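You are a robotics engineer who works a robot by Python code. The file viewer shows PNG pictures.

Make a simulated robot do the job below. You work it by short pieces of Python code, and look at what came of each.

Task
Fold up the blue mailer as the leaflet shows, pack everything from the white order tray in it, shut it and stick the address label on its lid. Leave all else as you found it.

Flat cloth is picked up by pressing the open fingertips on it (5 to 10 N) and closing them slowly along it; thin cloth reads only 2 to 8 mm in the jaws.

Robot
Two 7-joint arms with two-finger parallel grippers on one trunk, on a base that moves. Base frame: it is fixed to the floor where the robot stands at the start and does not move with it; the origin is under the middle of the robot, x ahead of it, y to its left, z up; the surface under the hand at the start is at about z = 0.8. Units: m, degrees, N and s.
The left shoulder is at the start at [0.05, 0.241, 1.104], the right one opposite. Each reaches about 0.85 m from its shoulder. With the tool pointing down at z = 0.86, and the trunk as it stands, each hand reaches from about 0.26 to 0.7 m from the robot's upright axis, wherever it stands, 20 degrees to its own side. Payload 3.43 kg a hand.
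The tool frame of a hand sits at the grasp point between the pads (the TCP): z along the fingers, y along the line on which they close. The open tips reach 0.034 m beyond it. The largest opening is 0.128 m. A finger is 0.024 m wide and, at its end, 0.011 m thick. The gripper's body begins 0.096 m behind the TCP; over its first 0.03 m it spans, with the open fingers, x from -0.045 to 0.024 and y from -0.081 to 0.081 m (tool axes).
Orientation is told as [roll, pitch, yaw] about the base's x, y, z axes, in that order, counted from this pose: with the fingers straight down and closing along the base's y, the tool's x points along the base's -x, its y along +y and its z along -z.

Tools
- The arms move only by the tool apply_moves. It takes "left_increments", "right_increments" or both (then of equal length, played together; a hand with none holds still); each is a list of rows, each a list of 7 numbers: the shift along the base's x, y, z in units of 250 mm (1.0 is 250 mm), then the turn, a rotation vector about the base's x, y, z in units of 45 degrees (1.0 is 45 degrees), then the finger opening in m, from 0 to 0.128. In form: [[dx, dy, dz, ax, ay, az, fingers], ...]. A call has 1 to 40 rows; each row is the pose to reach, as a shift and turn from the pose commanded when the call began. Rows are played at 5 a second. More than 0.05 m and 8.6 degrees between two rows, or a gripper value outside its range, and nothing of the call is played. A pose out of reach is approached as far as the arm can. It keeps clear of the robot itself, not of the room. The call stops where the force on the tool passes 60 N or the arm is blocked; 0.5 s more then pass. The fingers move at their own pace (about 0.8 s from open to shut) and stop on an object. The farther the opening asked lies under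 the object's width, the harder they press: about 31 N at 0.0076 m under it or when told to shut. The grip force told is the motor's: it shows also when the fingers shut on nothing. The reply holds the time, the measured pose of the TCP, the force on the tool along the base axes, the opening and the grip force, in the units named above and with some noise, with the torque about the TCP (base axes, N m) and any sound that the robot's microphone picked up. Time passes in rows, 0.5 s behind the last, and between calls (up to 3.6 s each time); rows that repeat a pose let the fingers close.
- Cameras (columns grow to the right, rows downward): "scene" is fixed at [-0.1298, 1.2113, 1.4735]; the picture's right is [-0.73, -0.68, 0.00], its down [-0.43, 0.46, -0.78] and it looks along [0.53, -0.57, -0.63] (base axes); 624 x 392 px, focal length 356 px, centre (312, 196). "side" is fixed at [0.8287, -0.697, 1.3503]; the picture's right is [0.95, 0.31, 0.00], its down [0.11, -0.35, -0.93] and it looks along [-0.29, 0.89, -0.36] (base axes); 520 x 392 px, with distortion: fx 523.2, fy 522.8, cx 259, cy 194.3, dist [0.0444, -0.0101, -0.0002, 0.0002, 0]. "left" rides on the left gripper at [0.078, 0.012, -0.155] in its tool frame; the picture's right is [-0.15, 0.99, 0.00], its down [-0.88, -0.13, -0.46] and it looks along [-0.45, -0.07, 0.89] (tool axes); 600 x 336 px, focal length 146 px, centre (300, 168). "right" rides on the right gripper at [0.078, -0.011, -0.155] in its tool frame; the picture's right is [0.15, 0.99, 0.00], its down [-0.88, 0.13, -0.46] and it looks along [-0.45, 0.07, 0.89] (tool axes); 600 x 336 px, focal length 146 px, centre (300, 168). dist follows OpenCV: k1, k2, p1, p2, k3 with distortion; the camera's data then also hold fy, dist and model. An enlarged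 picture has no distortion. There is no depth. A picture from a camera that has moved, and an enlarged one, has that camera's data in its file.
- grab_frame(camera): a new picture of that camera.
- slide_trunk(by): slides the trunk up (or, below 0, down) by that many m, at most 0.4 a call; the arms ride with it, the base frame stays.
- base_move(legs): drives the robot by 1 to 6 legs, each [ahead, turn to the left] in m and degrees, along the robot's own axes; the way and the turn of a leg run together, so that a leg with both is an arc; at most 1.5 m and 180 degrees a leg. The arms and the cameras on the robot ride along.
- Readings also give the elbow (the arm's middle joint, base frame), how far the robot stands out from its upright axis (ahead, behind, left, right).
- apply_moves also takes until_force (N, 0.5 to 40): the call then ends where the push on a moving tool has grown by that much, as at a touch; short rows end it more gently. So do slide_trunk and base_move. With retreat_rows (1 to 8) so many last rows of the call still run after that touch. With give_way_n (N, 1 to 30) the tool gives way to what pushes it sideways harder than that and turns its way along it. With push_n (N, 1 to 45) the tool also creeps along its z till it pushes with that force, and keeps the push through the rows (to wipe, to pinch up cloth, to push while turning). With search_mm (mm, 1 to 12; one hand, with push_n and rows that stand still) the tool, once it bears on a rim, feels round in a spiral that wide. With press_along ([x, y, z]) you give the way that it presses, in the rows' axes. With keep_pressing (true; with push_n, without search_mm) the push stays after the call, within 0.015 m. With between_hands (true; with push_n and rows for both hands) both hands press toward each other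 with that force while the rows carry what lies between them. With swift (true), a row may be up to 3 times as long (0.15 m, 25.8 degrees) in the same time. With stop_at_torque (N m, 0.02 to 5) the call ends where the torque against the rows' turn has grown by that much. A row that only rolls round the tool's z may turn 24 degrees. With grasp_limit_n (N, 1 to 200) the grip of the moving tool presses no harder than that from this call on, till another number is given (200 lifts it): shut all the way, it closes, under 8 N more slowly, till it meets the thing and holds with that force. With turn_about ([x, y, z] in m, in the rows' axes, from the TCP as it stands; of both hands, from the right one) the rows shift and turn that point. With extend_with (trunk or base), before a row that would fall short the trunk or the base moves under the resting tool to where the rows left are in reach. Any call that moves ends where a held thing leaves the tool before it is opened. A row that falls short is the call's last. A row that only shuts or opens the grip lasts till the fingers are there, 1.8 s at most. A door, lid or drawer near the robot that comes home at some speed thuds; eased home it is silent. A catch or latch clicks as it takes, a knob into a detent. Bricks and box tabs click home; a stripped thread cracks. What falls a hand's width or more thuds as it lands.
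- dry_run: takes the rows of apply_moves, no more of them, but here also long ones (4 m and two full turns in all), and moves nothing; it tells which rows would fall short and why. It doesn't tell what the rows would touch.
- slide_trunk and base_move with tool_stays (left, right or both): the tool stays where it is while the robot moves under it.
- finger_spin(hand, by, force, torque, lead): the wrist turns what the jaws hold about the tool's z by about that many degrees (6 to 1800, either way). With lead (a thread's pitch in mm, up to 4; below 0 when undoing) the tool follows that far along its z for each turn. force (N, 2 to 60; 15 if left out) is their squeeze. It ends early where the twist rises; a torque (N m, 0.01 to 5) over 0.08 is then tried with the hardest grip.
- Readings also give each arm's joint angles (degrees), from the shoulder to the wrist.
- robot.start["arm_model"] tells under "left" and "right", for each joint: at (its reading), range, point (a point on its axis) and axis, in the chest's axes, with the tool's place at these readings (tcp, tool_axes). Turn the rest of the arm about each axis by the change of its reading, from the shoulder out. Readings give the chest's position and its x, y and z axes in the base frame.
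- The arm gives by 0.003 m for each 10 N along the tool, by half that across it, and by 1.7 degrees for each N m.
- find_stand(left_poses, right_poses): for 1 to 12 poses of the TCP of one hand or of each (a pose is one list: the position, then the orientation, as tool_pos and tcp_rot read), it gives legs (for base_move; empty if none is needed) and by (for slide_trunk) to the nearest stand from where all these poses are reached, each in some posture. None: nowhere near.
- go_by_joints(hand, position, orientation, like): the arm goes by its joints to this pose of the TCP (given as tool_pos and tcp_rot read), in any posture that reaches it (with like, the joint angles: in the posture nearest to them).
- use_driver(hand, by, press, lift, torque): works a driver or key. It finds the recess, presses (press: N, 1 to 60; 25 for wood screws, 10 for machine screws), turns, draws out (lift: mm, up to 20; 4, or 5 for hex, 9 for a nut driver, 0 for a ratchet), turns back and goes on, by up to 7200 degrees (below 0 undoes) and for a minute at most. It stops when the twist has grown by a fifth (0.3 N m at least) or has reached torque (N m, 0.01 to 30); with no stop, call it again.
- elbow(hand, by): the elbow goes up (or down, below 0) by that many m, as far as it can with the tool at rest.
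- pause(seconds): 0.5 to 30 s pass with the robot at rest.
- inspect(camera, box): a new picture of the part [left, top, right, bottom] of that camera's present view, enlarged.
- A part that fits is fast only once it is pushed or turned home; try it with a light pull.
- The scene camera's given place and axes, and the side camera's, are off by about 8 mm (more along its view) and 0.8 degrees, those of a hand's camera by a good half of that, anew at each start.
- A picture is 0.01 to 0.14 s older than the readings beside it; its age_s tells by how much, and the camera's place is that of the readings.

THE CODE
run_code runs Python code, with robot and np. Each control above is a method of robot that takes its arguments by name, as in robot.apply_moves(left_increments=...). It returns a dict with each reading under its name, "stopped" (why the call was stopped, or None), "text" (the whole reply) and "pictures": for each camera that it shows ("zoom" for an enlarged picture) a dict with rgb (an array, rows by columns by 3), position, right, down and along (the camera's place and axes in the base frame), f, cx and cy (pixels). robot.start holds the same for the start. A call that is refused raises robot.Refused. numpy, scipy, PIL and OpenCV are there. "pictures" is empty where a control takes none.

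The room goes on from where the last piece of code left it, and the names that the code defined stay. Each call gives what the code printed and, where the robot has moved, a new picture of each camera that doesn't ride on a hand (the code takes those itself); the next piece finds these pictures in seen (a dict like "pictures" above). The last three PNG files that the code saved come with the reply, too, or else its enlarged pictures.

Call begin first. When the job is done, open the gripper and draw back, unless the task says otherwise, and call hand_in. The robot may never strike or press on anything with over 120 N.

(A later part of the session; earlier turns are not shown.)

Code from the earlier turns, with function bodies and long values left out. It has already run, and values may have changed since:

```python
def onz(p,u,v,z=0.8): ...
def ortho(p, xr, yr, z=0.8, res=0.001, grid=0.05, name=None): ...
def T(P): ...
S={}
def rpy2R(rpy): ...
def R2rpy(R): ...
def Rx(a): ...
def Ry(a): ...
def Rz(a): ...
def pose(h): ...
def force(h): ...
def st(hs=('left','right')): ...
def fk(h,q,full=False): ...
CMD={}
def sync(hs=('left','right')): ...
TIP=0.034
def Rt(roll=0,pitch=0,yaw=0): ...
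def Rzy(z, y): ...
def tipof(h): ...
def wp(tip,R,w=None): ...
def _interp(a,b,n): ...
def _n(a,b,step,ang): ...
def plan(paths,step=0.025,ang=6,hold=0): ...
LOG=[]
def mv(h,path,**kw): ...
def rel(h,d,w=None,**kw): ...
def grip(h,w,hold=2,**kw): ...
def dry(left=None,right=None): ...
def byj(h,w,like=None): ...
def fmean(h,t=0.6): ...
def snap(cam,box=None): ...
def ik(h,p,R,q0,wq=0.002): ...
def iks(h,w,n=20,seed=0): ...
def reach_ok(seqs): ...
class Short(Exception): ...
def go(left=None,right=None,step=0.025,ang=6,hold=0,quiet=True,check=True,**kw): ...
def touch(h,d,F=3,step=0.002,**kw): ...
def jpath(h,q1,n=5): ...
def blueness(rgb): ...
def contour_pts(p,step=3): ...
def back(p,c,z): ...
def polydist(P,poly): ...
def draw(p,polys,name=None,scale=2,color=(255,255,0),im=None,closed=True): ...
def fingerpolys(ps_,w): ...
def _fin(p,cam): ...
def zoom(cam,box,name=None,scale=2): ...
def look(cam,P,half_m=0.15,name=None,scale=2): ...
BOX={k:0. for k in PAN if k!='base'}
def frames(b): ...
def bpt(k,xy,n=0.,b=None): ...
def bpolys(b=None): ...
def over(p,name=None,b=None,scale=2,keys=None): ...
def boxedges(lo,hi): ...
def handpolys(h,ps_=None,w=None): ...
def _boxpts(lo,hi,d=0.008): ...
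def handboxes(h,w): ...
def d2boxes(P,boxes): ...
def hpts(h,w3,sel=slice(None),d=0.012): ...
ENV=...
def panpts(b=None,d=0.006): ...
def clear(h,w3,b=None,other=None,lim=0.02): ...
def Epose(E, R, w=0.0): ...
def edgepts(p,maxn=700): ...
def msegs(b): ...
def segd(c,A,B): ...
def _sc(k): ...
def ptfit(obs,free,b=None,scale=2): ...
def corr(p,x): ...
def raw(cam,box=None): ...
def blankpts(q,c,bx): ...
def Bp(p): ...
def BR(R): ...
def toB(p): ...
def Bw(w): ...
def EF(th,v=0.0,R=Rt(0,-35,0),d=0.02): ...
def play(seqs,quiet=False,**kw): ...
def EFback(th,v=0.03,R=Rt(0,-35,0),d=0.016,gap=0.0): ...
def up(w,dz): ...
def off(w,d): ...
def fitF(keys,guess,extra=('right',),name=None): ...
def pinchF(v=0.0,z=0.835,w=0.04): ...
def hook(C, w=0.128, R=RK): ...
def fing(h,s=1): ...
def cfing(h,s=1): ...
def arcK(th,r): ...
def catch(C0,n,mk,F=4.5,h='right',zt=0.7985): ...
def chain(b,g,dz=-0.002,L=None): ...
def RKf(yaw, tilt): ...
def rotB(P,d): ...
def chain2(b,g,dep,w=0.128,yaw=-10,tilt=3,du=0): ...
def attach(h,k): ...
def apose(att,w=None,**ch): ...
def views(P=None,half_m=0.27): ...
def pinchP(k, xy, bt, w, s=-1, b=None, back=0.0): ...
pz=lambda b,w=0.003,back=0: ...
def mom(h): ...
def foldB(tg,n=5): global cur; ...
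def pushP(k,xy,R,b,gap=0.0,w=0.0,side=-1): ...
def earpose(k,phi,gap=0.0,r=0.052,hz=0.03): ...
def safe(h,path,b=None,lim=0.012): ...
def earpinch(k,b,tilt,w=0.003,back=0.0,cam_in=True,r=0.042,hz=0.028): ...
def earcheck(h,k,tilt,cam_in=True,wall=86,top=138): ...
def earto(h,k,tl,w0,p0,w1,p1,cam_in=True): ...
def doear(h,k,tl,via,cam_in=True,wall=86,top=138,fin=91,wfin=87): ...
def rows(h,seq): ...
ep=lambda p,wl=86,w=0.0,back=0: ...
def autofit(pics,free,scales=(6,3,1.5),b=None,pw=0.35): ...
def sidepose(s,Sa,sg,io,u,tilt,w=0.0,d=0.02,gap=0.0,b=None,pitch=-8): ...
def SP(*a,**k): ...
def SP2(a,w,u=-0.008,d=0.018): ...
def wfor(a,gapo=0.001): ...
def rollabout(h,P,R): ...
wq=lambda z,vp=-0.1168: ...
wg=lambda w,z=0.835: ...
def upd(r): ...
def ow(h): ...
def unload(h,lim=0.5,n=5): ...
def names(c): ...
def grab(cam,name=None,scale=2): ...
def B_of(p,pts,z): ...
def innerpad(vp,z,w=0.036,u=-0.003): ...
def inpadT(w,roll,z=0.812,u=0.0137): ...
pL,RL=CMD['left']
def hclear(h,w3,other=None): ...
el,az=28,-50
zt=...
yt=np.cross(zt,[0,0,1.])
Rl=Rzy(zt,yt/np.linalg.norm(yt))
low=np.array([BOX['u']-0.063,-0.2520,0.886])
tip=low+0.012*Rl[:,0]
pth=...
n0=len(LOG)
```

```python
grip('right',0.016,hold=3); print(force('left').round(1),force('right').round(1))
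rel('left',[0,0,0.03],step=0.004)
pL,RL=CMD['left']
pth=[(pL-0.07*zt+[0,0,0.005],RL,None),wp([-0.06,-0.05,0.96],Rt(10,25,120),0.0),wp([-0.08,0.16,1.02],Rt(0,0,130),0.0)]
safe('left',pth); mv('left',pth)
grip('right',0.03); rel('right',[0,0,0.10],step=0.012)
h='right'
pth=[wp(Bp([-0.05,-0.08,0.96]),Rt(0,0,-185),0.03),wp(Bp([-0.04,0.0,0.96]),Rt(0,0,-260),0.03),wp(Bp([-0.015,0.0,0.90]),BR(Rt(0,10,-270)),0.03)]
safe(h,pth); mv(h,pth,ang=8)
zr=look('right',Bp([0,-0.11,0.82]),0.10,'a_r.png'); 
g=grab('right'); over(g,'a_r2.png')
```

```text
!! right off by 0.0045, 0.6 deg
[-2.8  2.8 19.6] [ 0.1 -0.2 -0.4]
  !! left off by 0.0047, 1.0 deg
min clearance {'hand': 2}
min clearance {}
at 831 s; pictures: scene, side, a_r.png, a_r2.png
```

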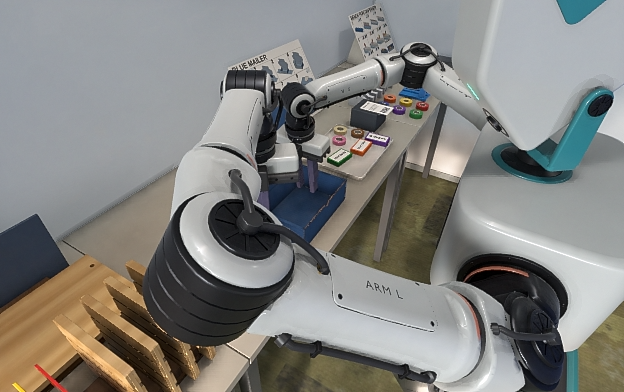

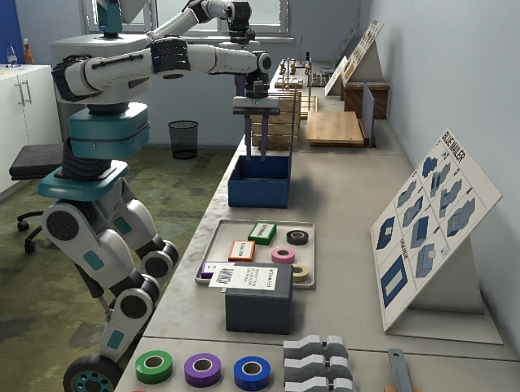

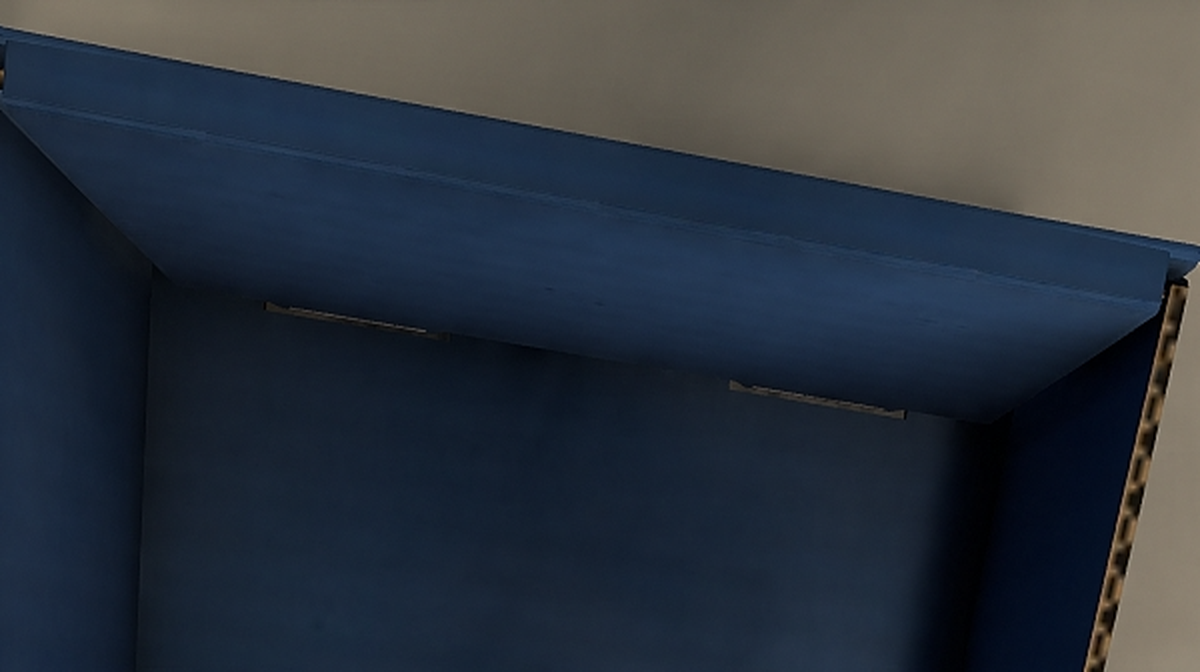

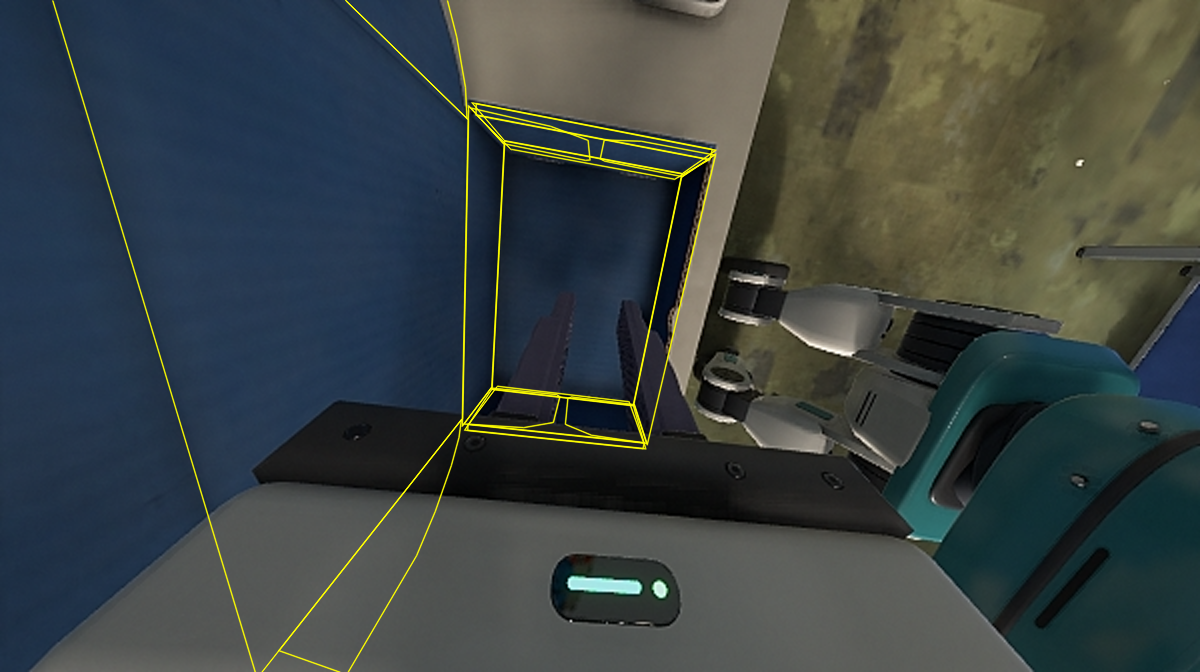

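```python
g=grab('side')
print('chair seat',onz(g,65,160,0.46).round(2),onz(g,15,170,0.46).round(2),'chair wheel',onz(g,32,245,0.03).round(2),'cabinet foot',onz(g,3,200,0.0).round(2),'bin',onz(g,185,157,0).round(2))
def basepose():
    x,y,hd=S['robot x, y, heading']; p=T([x,y,0]); return p[0],p[1],hd-12.1
print(basepose(),S['stands out'])
h='right'
pr=[wp(Bp([-0.05,0.0,0.97]),Rt(0,0,-260),0.03),wp([-0.09,-0.22,1.0],Rt(0,0,-180),0.03),wp([-0.16,-0.26,1.0],Rt(0,0,-100),0.03)]
safe(h,pr); mv(h,pr,ang=8)
mv('left',wp([-0.16,0.25,1.03],Rt(0,0,100),0.03),ang=8)
st(); print(S['stands out'],S['left_elbow'],S['right_elbow'])
```

```text
chair seat [-1.21  1.13  0.46] [-1.39  0.93  0.46] chair wheel [-1.36  0.91  0.03] cabinet foot [-1.92  1.6   0.  ] bin [-0.92  2.7   0.  ]
(np.float64(-0.5135065584516101), np.float64(0.003825496985112808), 0.09999999999999964) [0.58, 0.28, 0.471, 0.408]
min clearance {}
left tcp [-0.1606  0.2484  1.0646] tip [-0.1605  0.2483  1.0306] rpy [ -0.1   0.1 100. ] F [ 0.1 -0.8  0.4] M [ 0.02 -0.    0.  ] w 0.0301 g 0.0 q [132, 58, -105, 119, -61, 97, -20]
right tcp [-0.1593 -0.2624  1.0333] tip [-0.1595 -0.2626  0.9993] rpy [  -0.2   -0.3 -100.1] F [-0.6  0.  -0.6] M [0.03 0.03 0.02] w 0.0301 g 0.1 q [107, 63, -82, 122, -71, 105, -18]
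[0.421, 0.28, 0.559, 0.573] [-0.0746, 1.2201, 1.2522] [0.1507, 0.24, 1.1844]
at 837 s; pictures: scene, side
```

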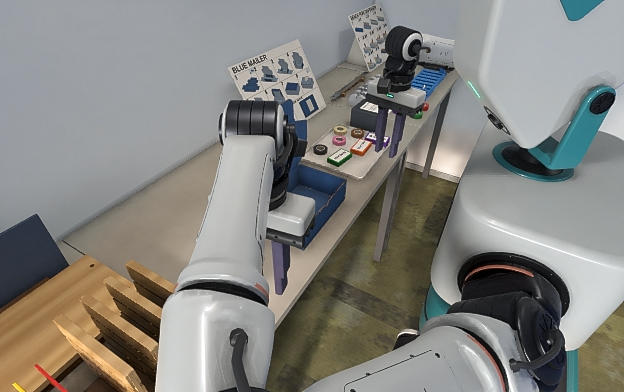

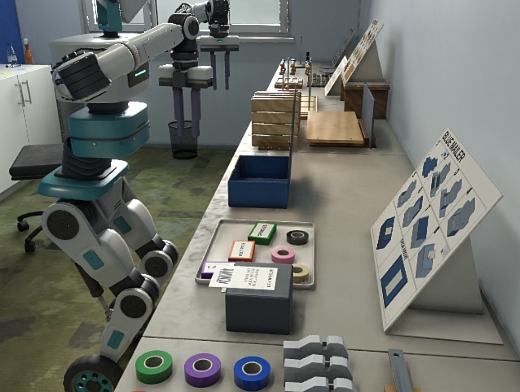

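```python
r=upd(robot.base_move(legs=[[-0.27,0],[0,-35],[0.288,0],[0,35]])); sync(); print(r['stopped'],basepose())
u_,v_,hd=basepose()
r=upd(robot.base_move(legs=[[0,-hd]] if abs(hd)>1 else [[0.02,0]])); sync(); print(r['stopped'],basepose())
u_,v_,hd=basepose()
r=upd(robot.base_move(legs=[[-0.432-u_,0]])); sync(); print(r['stopped'],basepose())
st()
```

```text
None (np.float64(-0.5494069252851831), np.float64(-0.1602953537963004), -1.1999999999999993)
None (np.float64(-0.5508247764870021), np.float64(-0.16070729793025648), 0.09999999999999964)
None (np.float64(-0.43161020383130877), np.float64(-0.16611707301989173), -0.09999999999999964)
left tcp [-0.0805  0.083   1.0641] tip [-0.0805  0.0831  1.0301] rpy [ -0.   -0.1 100. ] F [-0.  -0.5  0.8] M [-0.03  0.02 -0.02] w 0.0301 g 0.1 q [132, 58, -105, 119, -61, 97, -20]
right tcp [-0.0807 -0.4268  1.0322] tip [-0.0808 -0.4268  0.9982] rpy [ -0.2  -0.1 -99.7] F [ 0.  -0.4  0.6] M [0.   0.05 0.  ] w 0.0301 g 0.0 q [107, 63, -82, 122, -71, 105, -19]
at 846 s; pictures: scene, side
```

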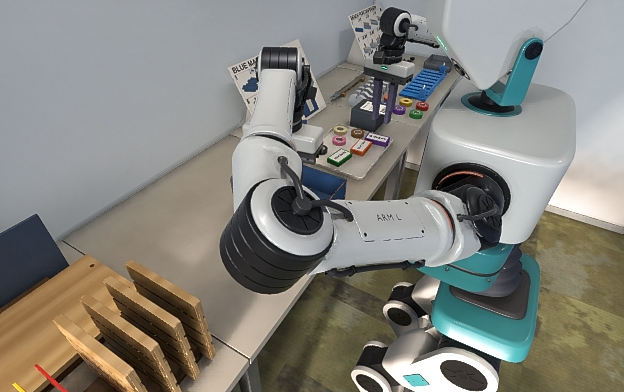

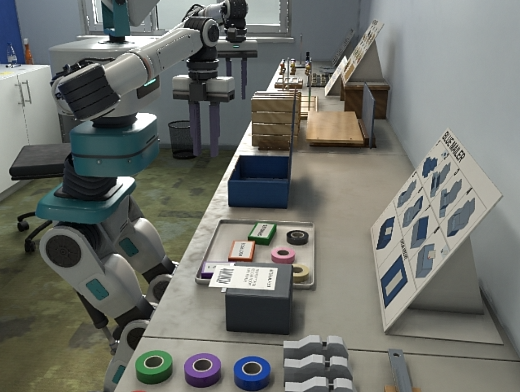

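```python
h='right'
ENV['disp']=((0.02,-0.86,0.8),(0.16,-0.70,0.92))
wv=wp([0.03,-0.42,0.93],Rt(0,18,-90),0.11)
safe(h,wv); mv(h,wv,hold=2)
gA=grab('right','t_A.png'); zA=look('right',[0.05,-0.51,0.81],0.30,'t_zA.png')
o=ortho(zA,(-0.12,0.22),(-0.72,-0.32),0.822,0.0004,name='t_oA.png')
```

```text
min clearance {}
at 849 s; pictures: scene, side, t_A.png, t_zA.png, t_oA.png
```

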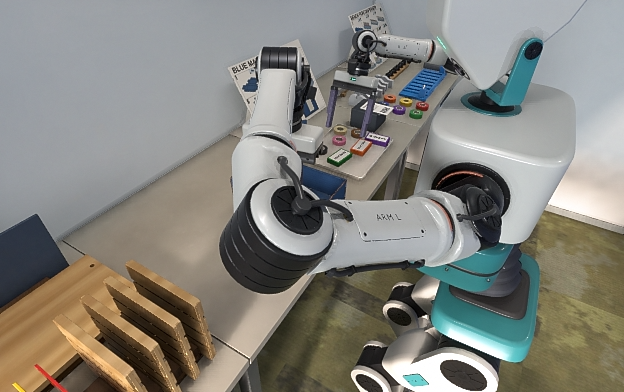

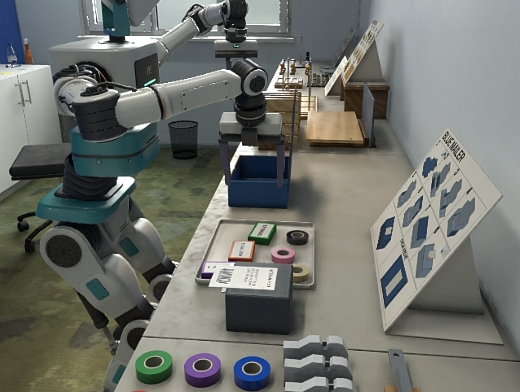

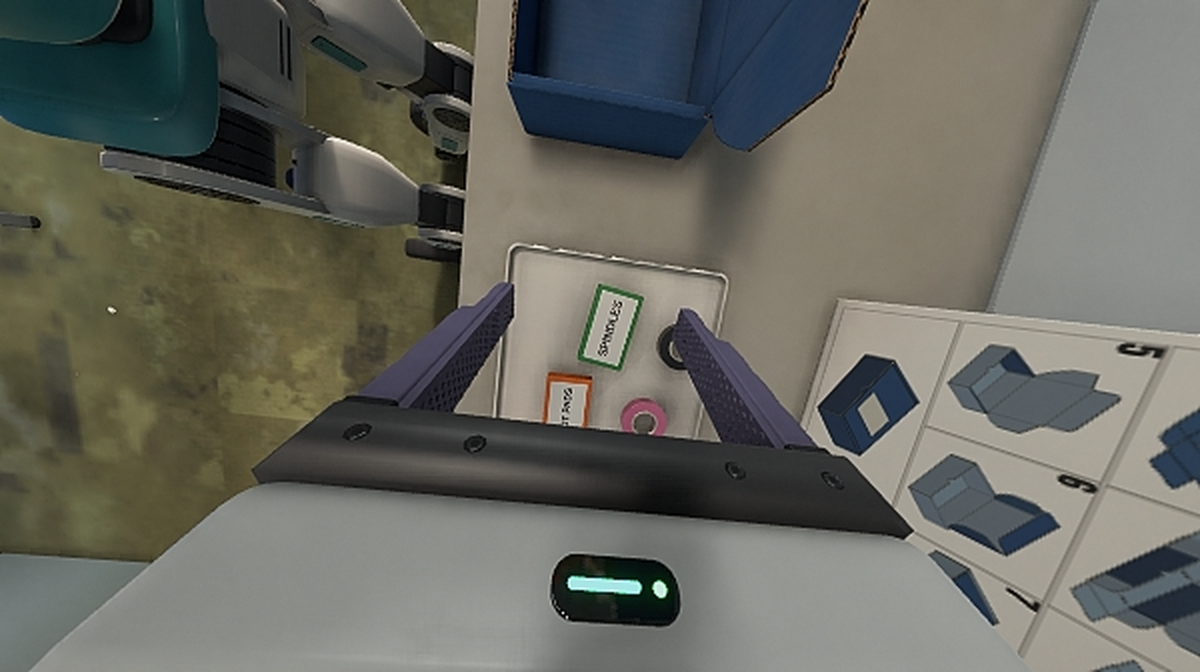

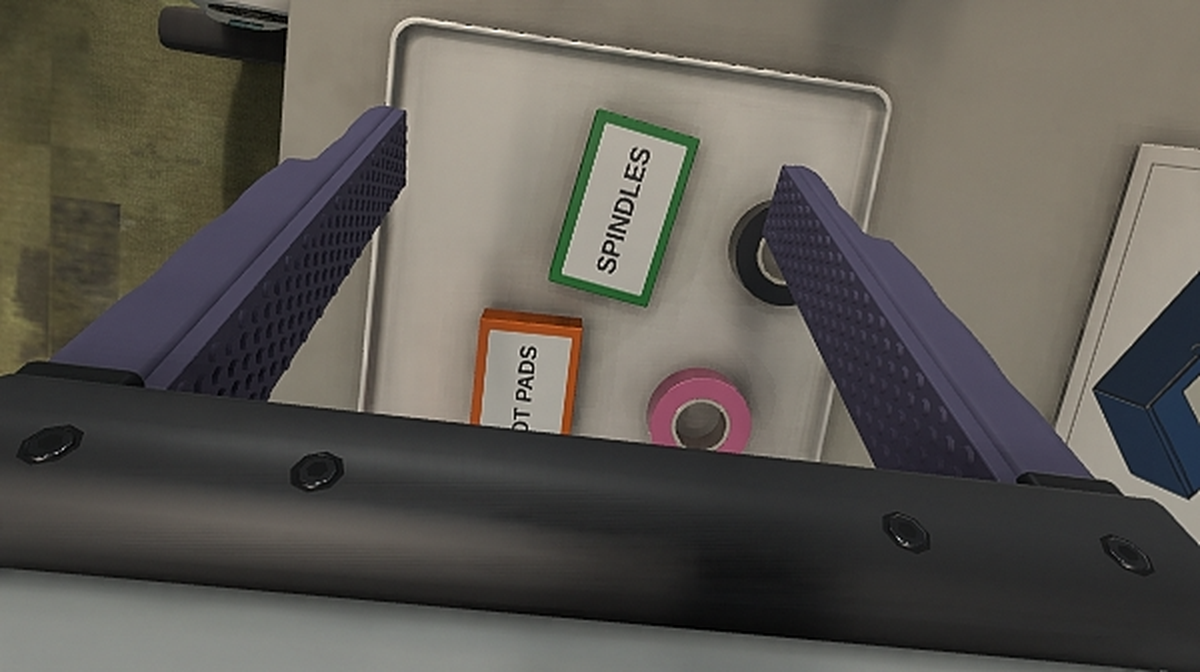

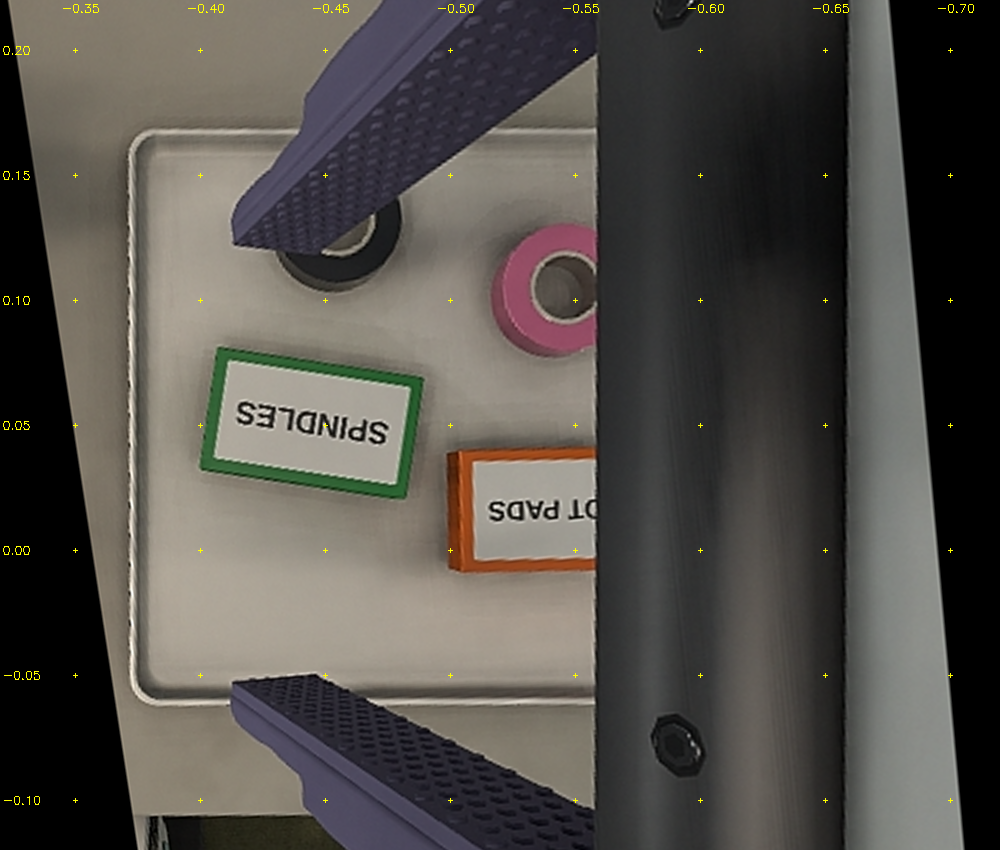

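```python
wv=wp([0.04,-0.66,0.97],Rt(0,14,-90),0.11)
safe(h,wv); mv(h,wv,hold=2)
gB=grab('right'); zB=look('right',[0.05,-0.52,0.81],0.36)
oB=ortho(zB,(-0.12,0.22),(-0.72,-0.32),0.822,0.0004,name='t_oB.png')
wv=wp([-0.06,-0.68,0.96],Rt(0,14,-80),0.11)
safe(h,wv); mv(h,wv,hold=2)
gC=grab('right','t_C.png'); zC=look('right',[0.05,-0.52,0.81],0.36)
oC=ortho(zC,(-0.12,0.22),(-0.72,-0.32),0.822,0.0004,name='t_oC.png')
```

```text
min clearance {}
min clearance {}
at 853 s; pictures: scene, side, t_oB.png, t_C.png, t_oC.png
```

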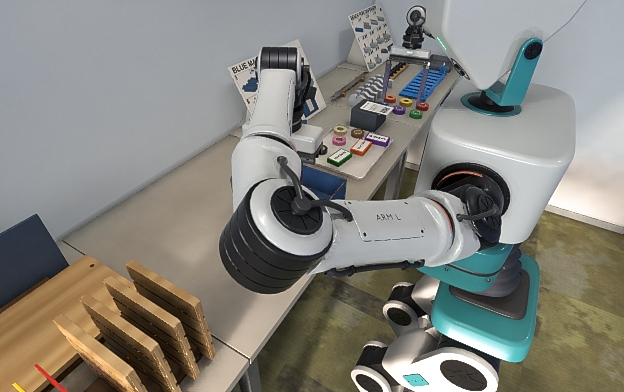

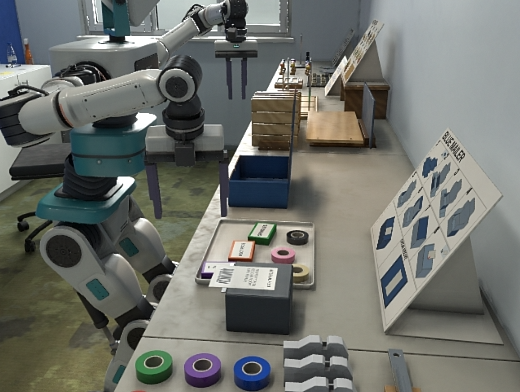

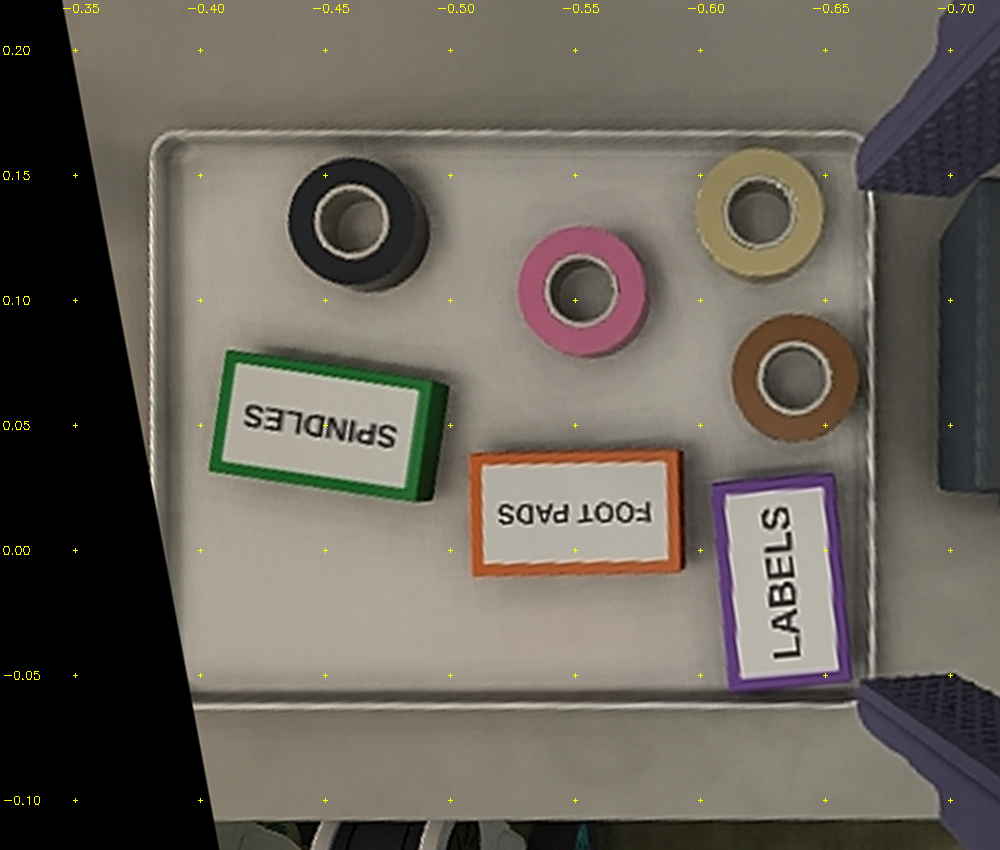

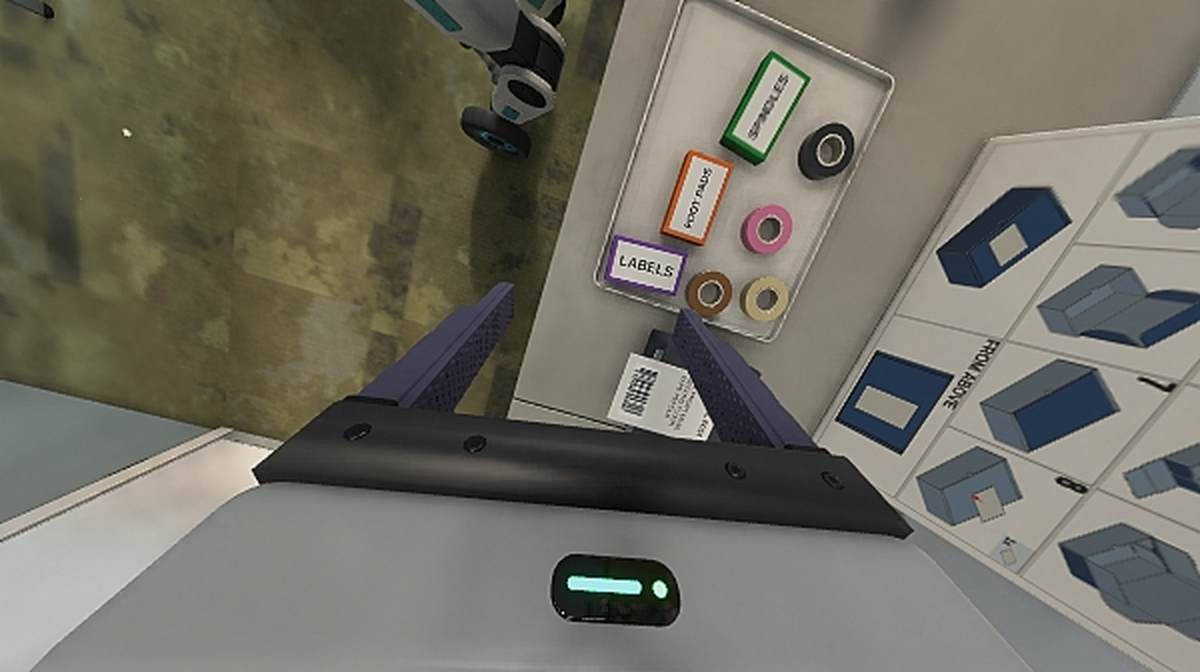

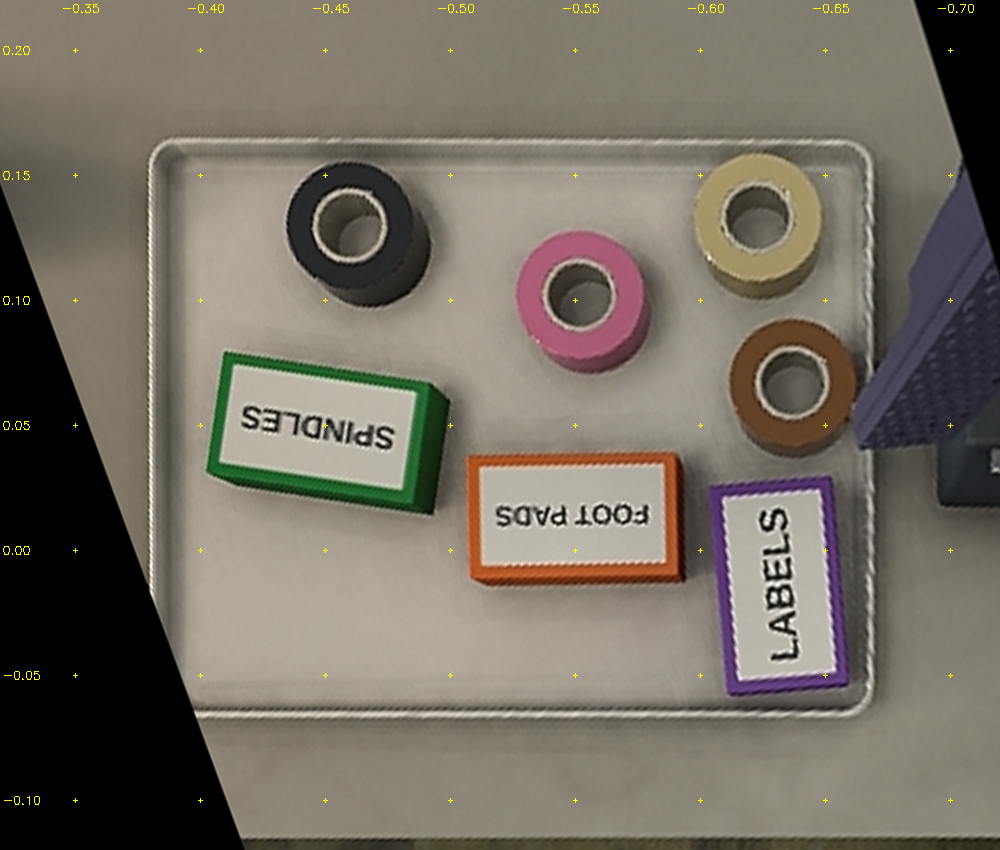

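```python
zs=look('side',[0.05,-0.50,0.81],0.16,'t_side.png')
zc=look('scene',[0.05,-0.52,0.81],0.2,'t_scene.png')
zl_=zoom('right',[410,90,590,290],'t_leaf.png',scale=3)
print(zB['position'],zC['position'],zA['position'])
```

```text
[ 0.02626907 -0.63378434  1.16665798] [-0.07781246 -0.65255207  1.1540622 ] [ 0.01673579 -0.40642263  1.12912404]
at 853 s; pictures: t_side.png, t_scene.png, t_leaf.png
```

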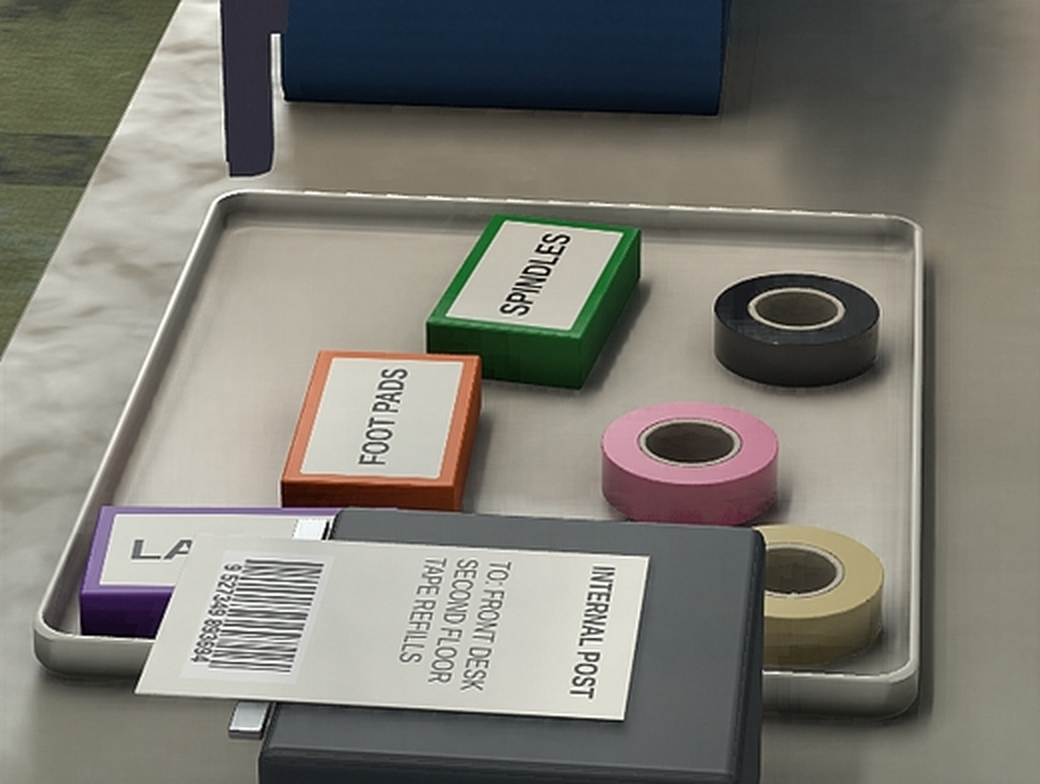

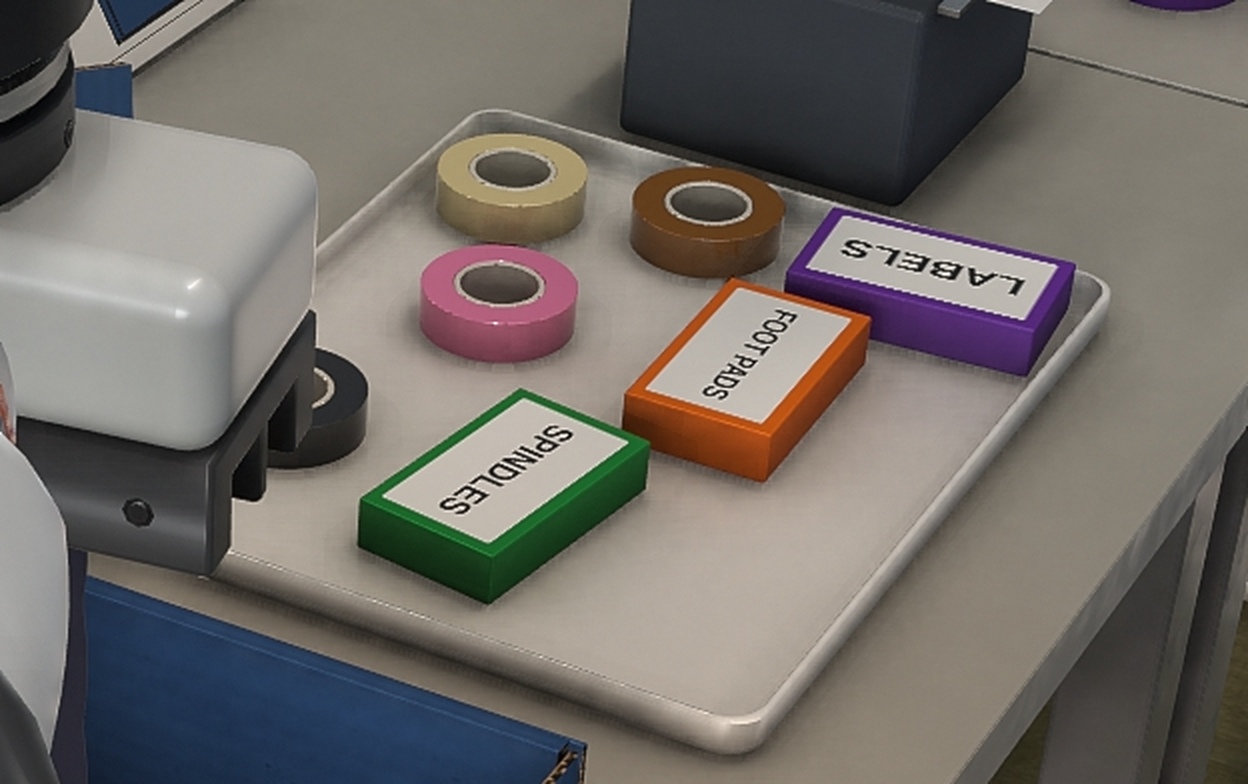

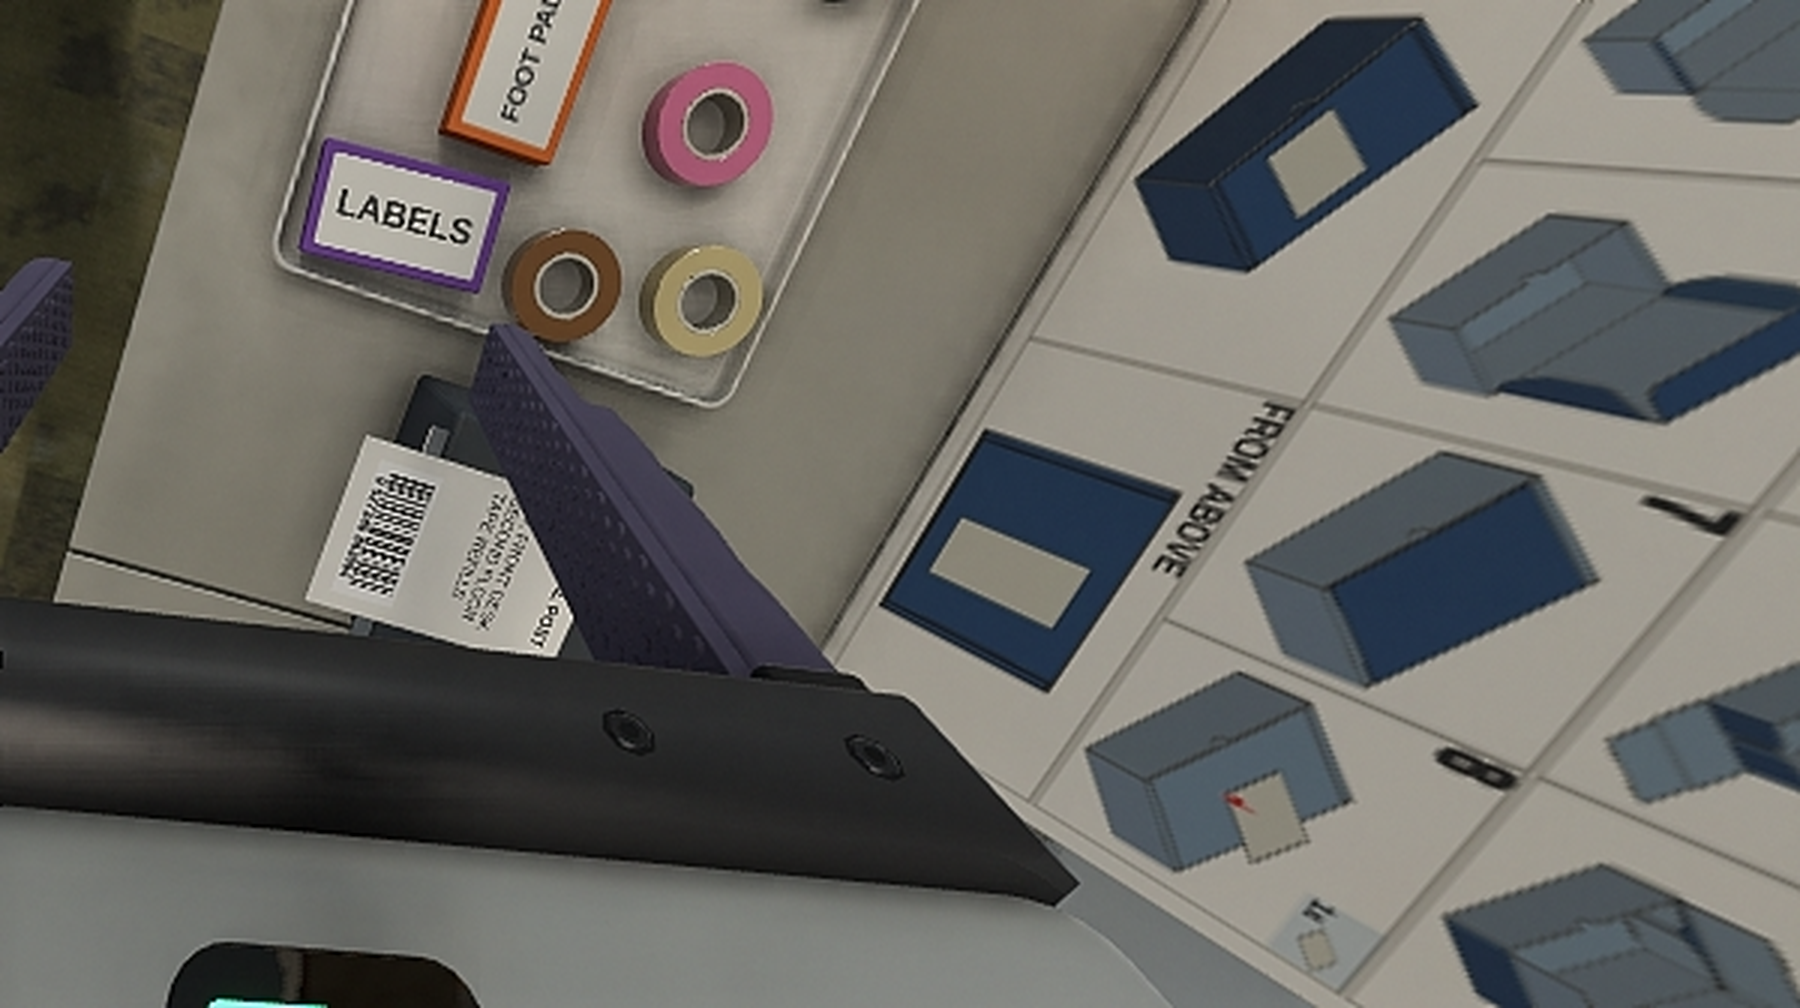

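```python
ENV['tray']=((-0.064,-0.67,0.8),(0.169,-0.372,0.814))
ITEM={'green':(0.0505,-0.4465,-98.3),'orange':(0.015,-0.549,-88.4),'purple':(-0.013,-0.632,4.7),'black':(0.131,-0.459,0),'pink':(0.1035,-0.551,0),'cream':(0.1345,-0.6235,0),'brown':(0.068,-0.6375,0)}
def hover(name,w=0.066,z=0.85,yaw=None,via=True,zt=0.821):
    u,v,y=ITEM[name]; y=y if yaw is None else yaw
    w_=wp([u,v,z],Rt(0,0,y),w)
    pth=[up(w_,0.93-z),w_] if via else [w_]
    safe('right',pth); mv('right',pth,ang=8,hold=1)
    z_=look('right',[u,v,zt],0.13)
    return ortho(z_,(u-0.07,u+0.07),(v-0.07,v+0.07),zt,0.0002,grid=0.01,name='h.png'),z_
o,z_=hover('green')
st(('right',))
```

```text
min clearance {}
right tcp [ 0.0518 -0.4465  0.8857] tip [ 0.0517 -0.4465  0.8517] rpy [ -0.1   0.  -98. ] F [-0.4  0.2  0.1] M [ 0.01 -0.    0.03] w 0.0663 g 0.0 q [82, 53, -81, 96, -95, 93, -39]
at 856 s; pictures: scene, side, h.png
```

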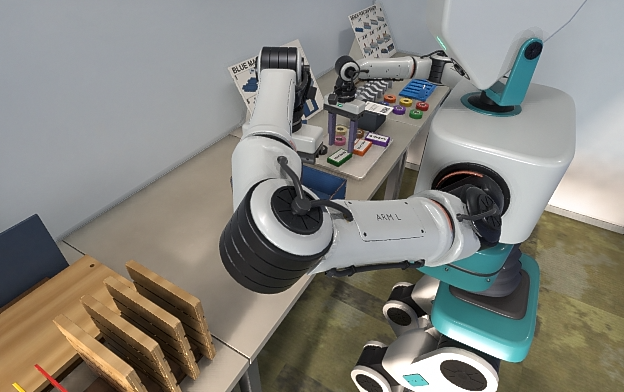

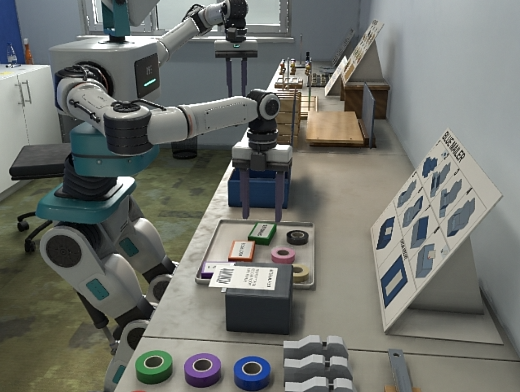

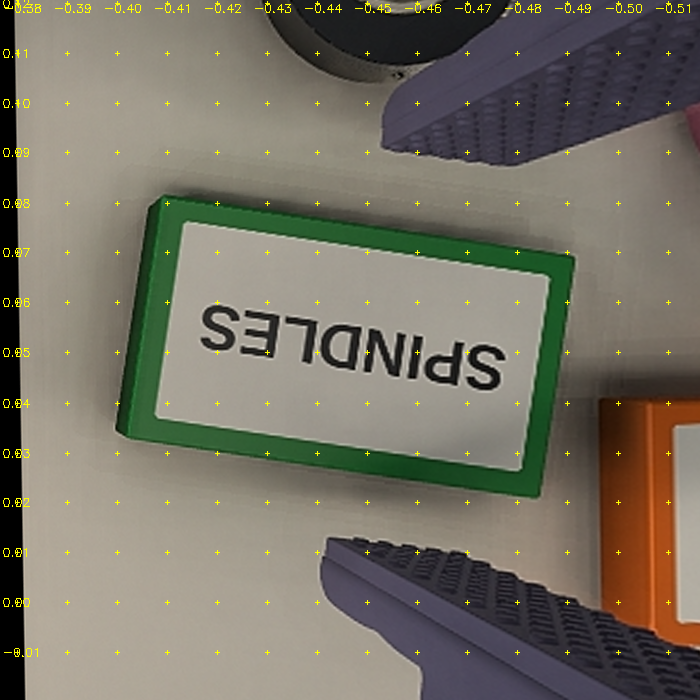

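```python
def tipof(h): 
    p_,R_=pose(h); return p_+TIP*R_[:,2]
def pick(u,v,yaw,ztip,wopen,wobj,lift=0.92):
    h='right'; R_=Rt(0,0,yaw)
    mv(h,wp([u,v,0.832],R_,wopen),hold=2)
    r=mv(h,wp([u,v,ztip],R_,wopen),step=0.004,until_force=4)
    print('down',tipof(h).round(4),force(h).round(1),'STOPPED' if r['stopped'] else '')
    if r['stopped']: return False
    grip(h,wobj-0.012,hold=4,grasp_limit_n=15); print('grip',ow(h),S['right_finger_force'],force(h).round(1))
    rel(h,[0,0,0.015],step=0.005); r=mv(h,wp([u,v,lift],R_,None)); print('lifted',ow(h),fmean(h,0.6)[1].round(2),r['stopped'])
    return True
ok=pick(0.0511,-0.4468,-98.2,0.810,0.062,0.048)
if ok:
    pth=[wp([-0.01,-0.36,0.925],Rt(0,0,-50),None),wp(Bp([-0.01,-0.12,0.925]),BR(Rt(0,0,0)),None),wp(Bp([0.0,0.0,0.92]),BR(Rt(0,0,0)),None)]
    safe('right',pth); mv('right',pth,ang=7)
    g=grab('right'); over(g,'a_r.png'); st()
```

```text
down [ 0.0507 -0.4463  0.8096] [0.8 0.  0. ] 
grip 0.0487 13.7 [ 0.6  0.3 -0.7]
lifted 0.0487 [ 0.63  0.07 -1.  ] None
min clearance {}
left tcp [-0.0805  0.0829  1.0645] tip [-0.0805  0.083   1.0305] rpy [-0.1 -0.1 99.9] F [-0.5 -0.1  0.8] M [-0.03  0.01  0.03] w 0.0301 g 0.2 q [132, 58, -105, 119, -61, 97, -20]
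right tcp [ 0.0181 -0.1418  0.9561] tip [ 0.0182 -0.1418  0.9221] rpy [ 0.1 -0.3 -0.1] F [ 0.1  0.5 -0.5] M [ 0.04 -0.01  0.01] w 0.0487 g 13.7 q [90, 7, -79, 84, -92, 101, -104]
at 868 s; pictures: scene, side, a_r.png
```

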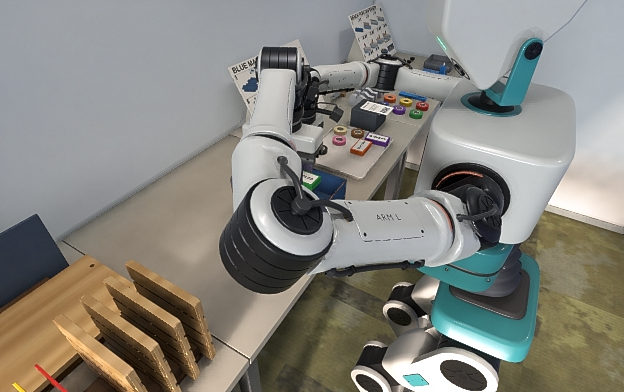

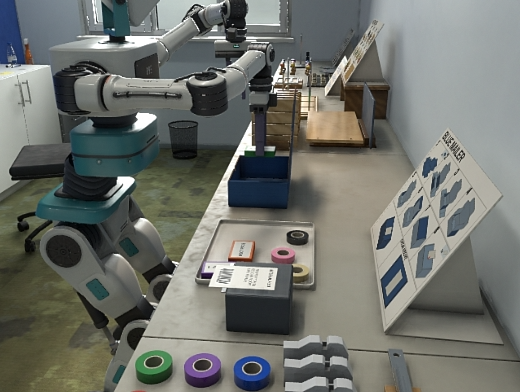

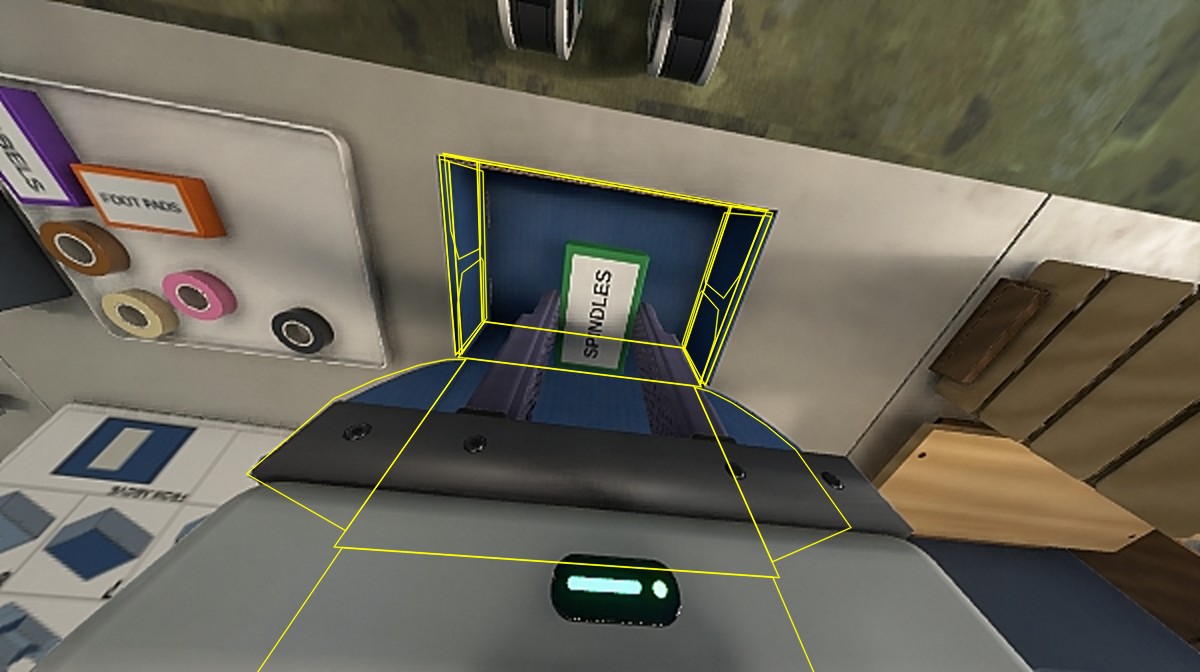

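```python
mv('left',wp([-0.17,0.17,1.0],Rt(0,0,110),0.03))
z_=look('right',Bp([0,0,0.85]),0.22)
o=ortho(z_,(BOX['u']-0.1,BOX['u']+0.1),(BOX['v']-0.14,BOX['v']+0.14),0.8765,0.00025,grid=0.02,name='h.png')
print(BOX['u'],BOX['v'])
```

```text
0.0185 -0.1405
at 870 s; pictures: scene, side, h.png
```

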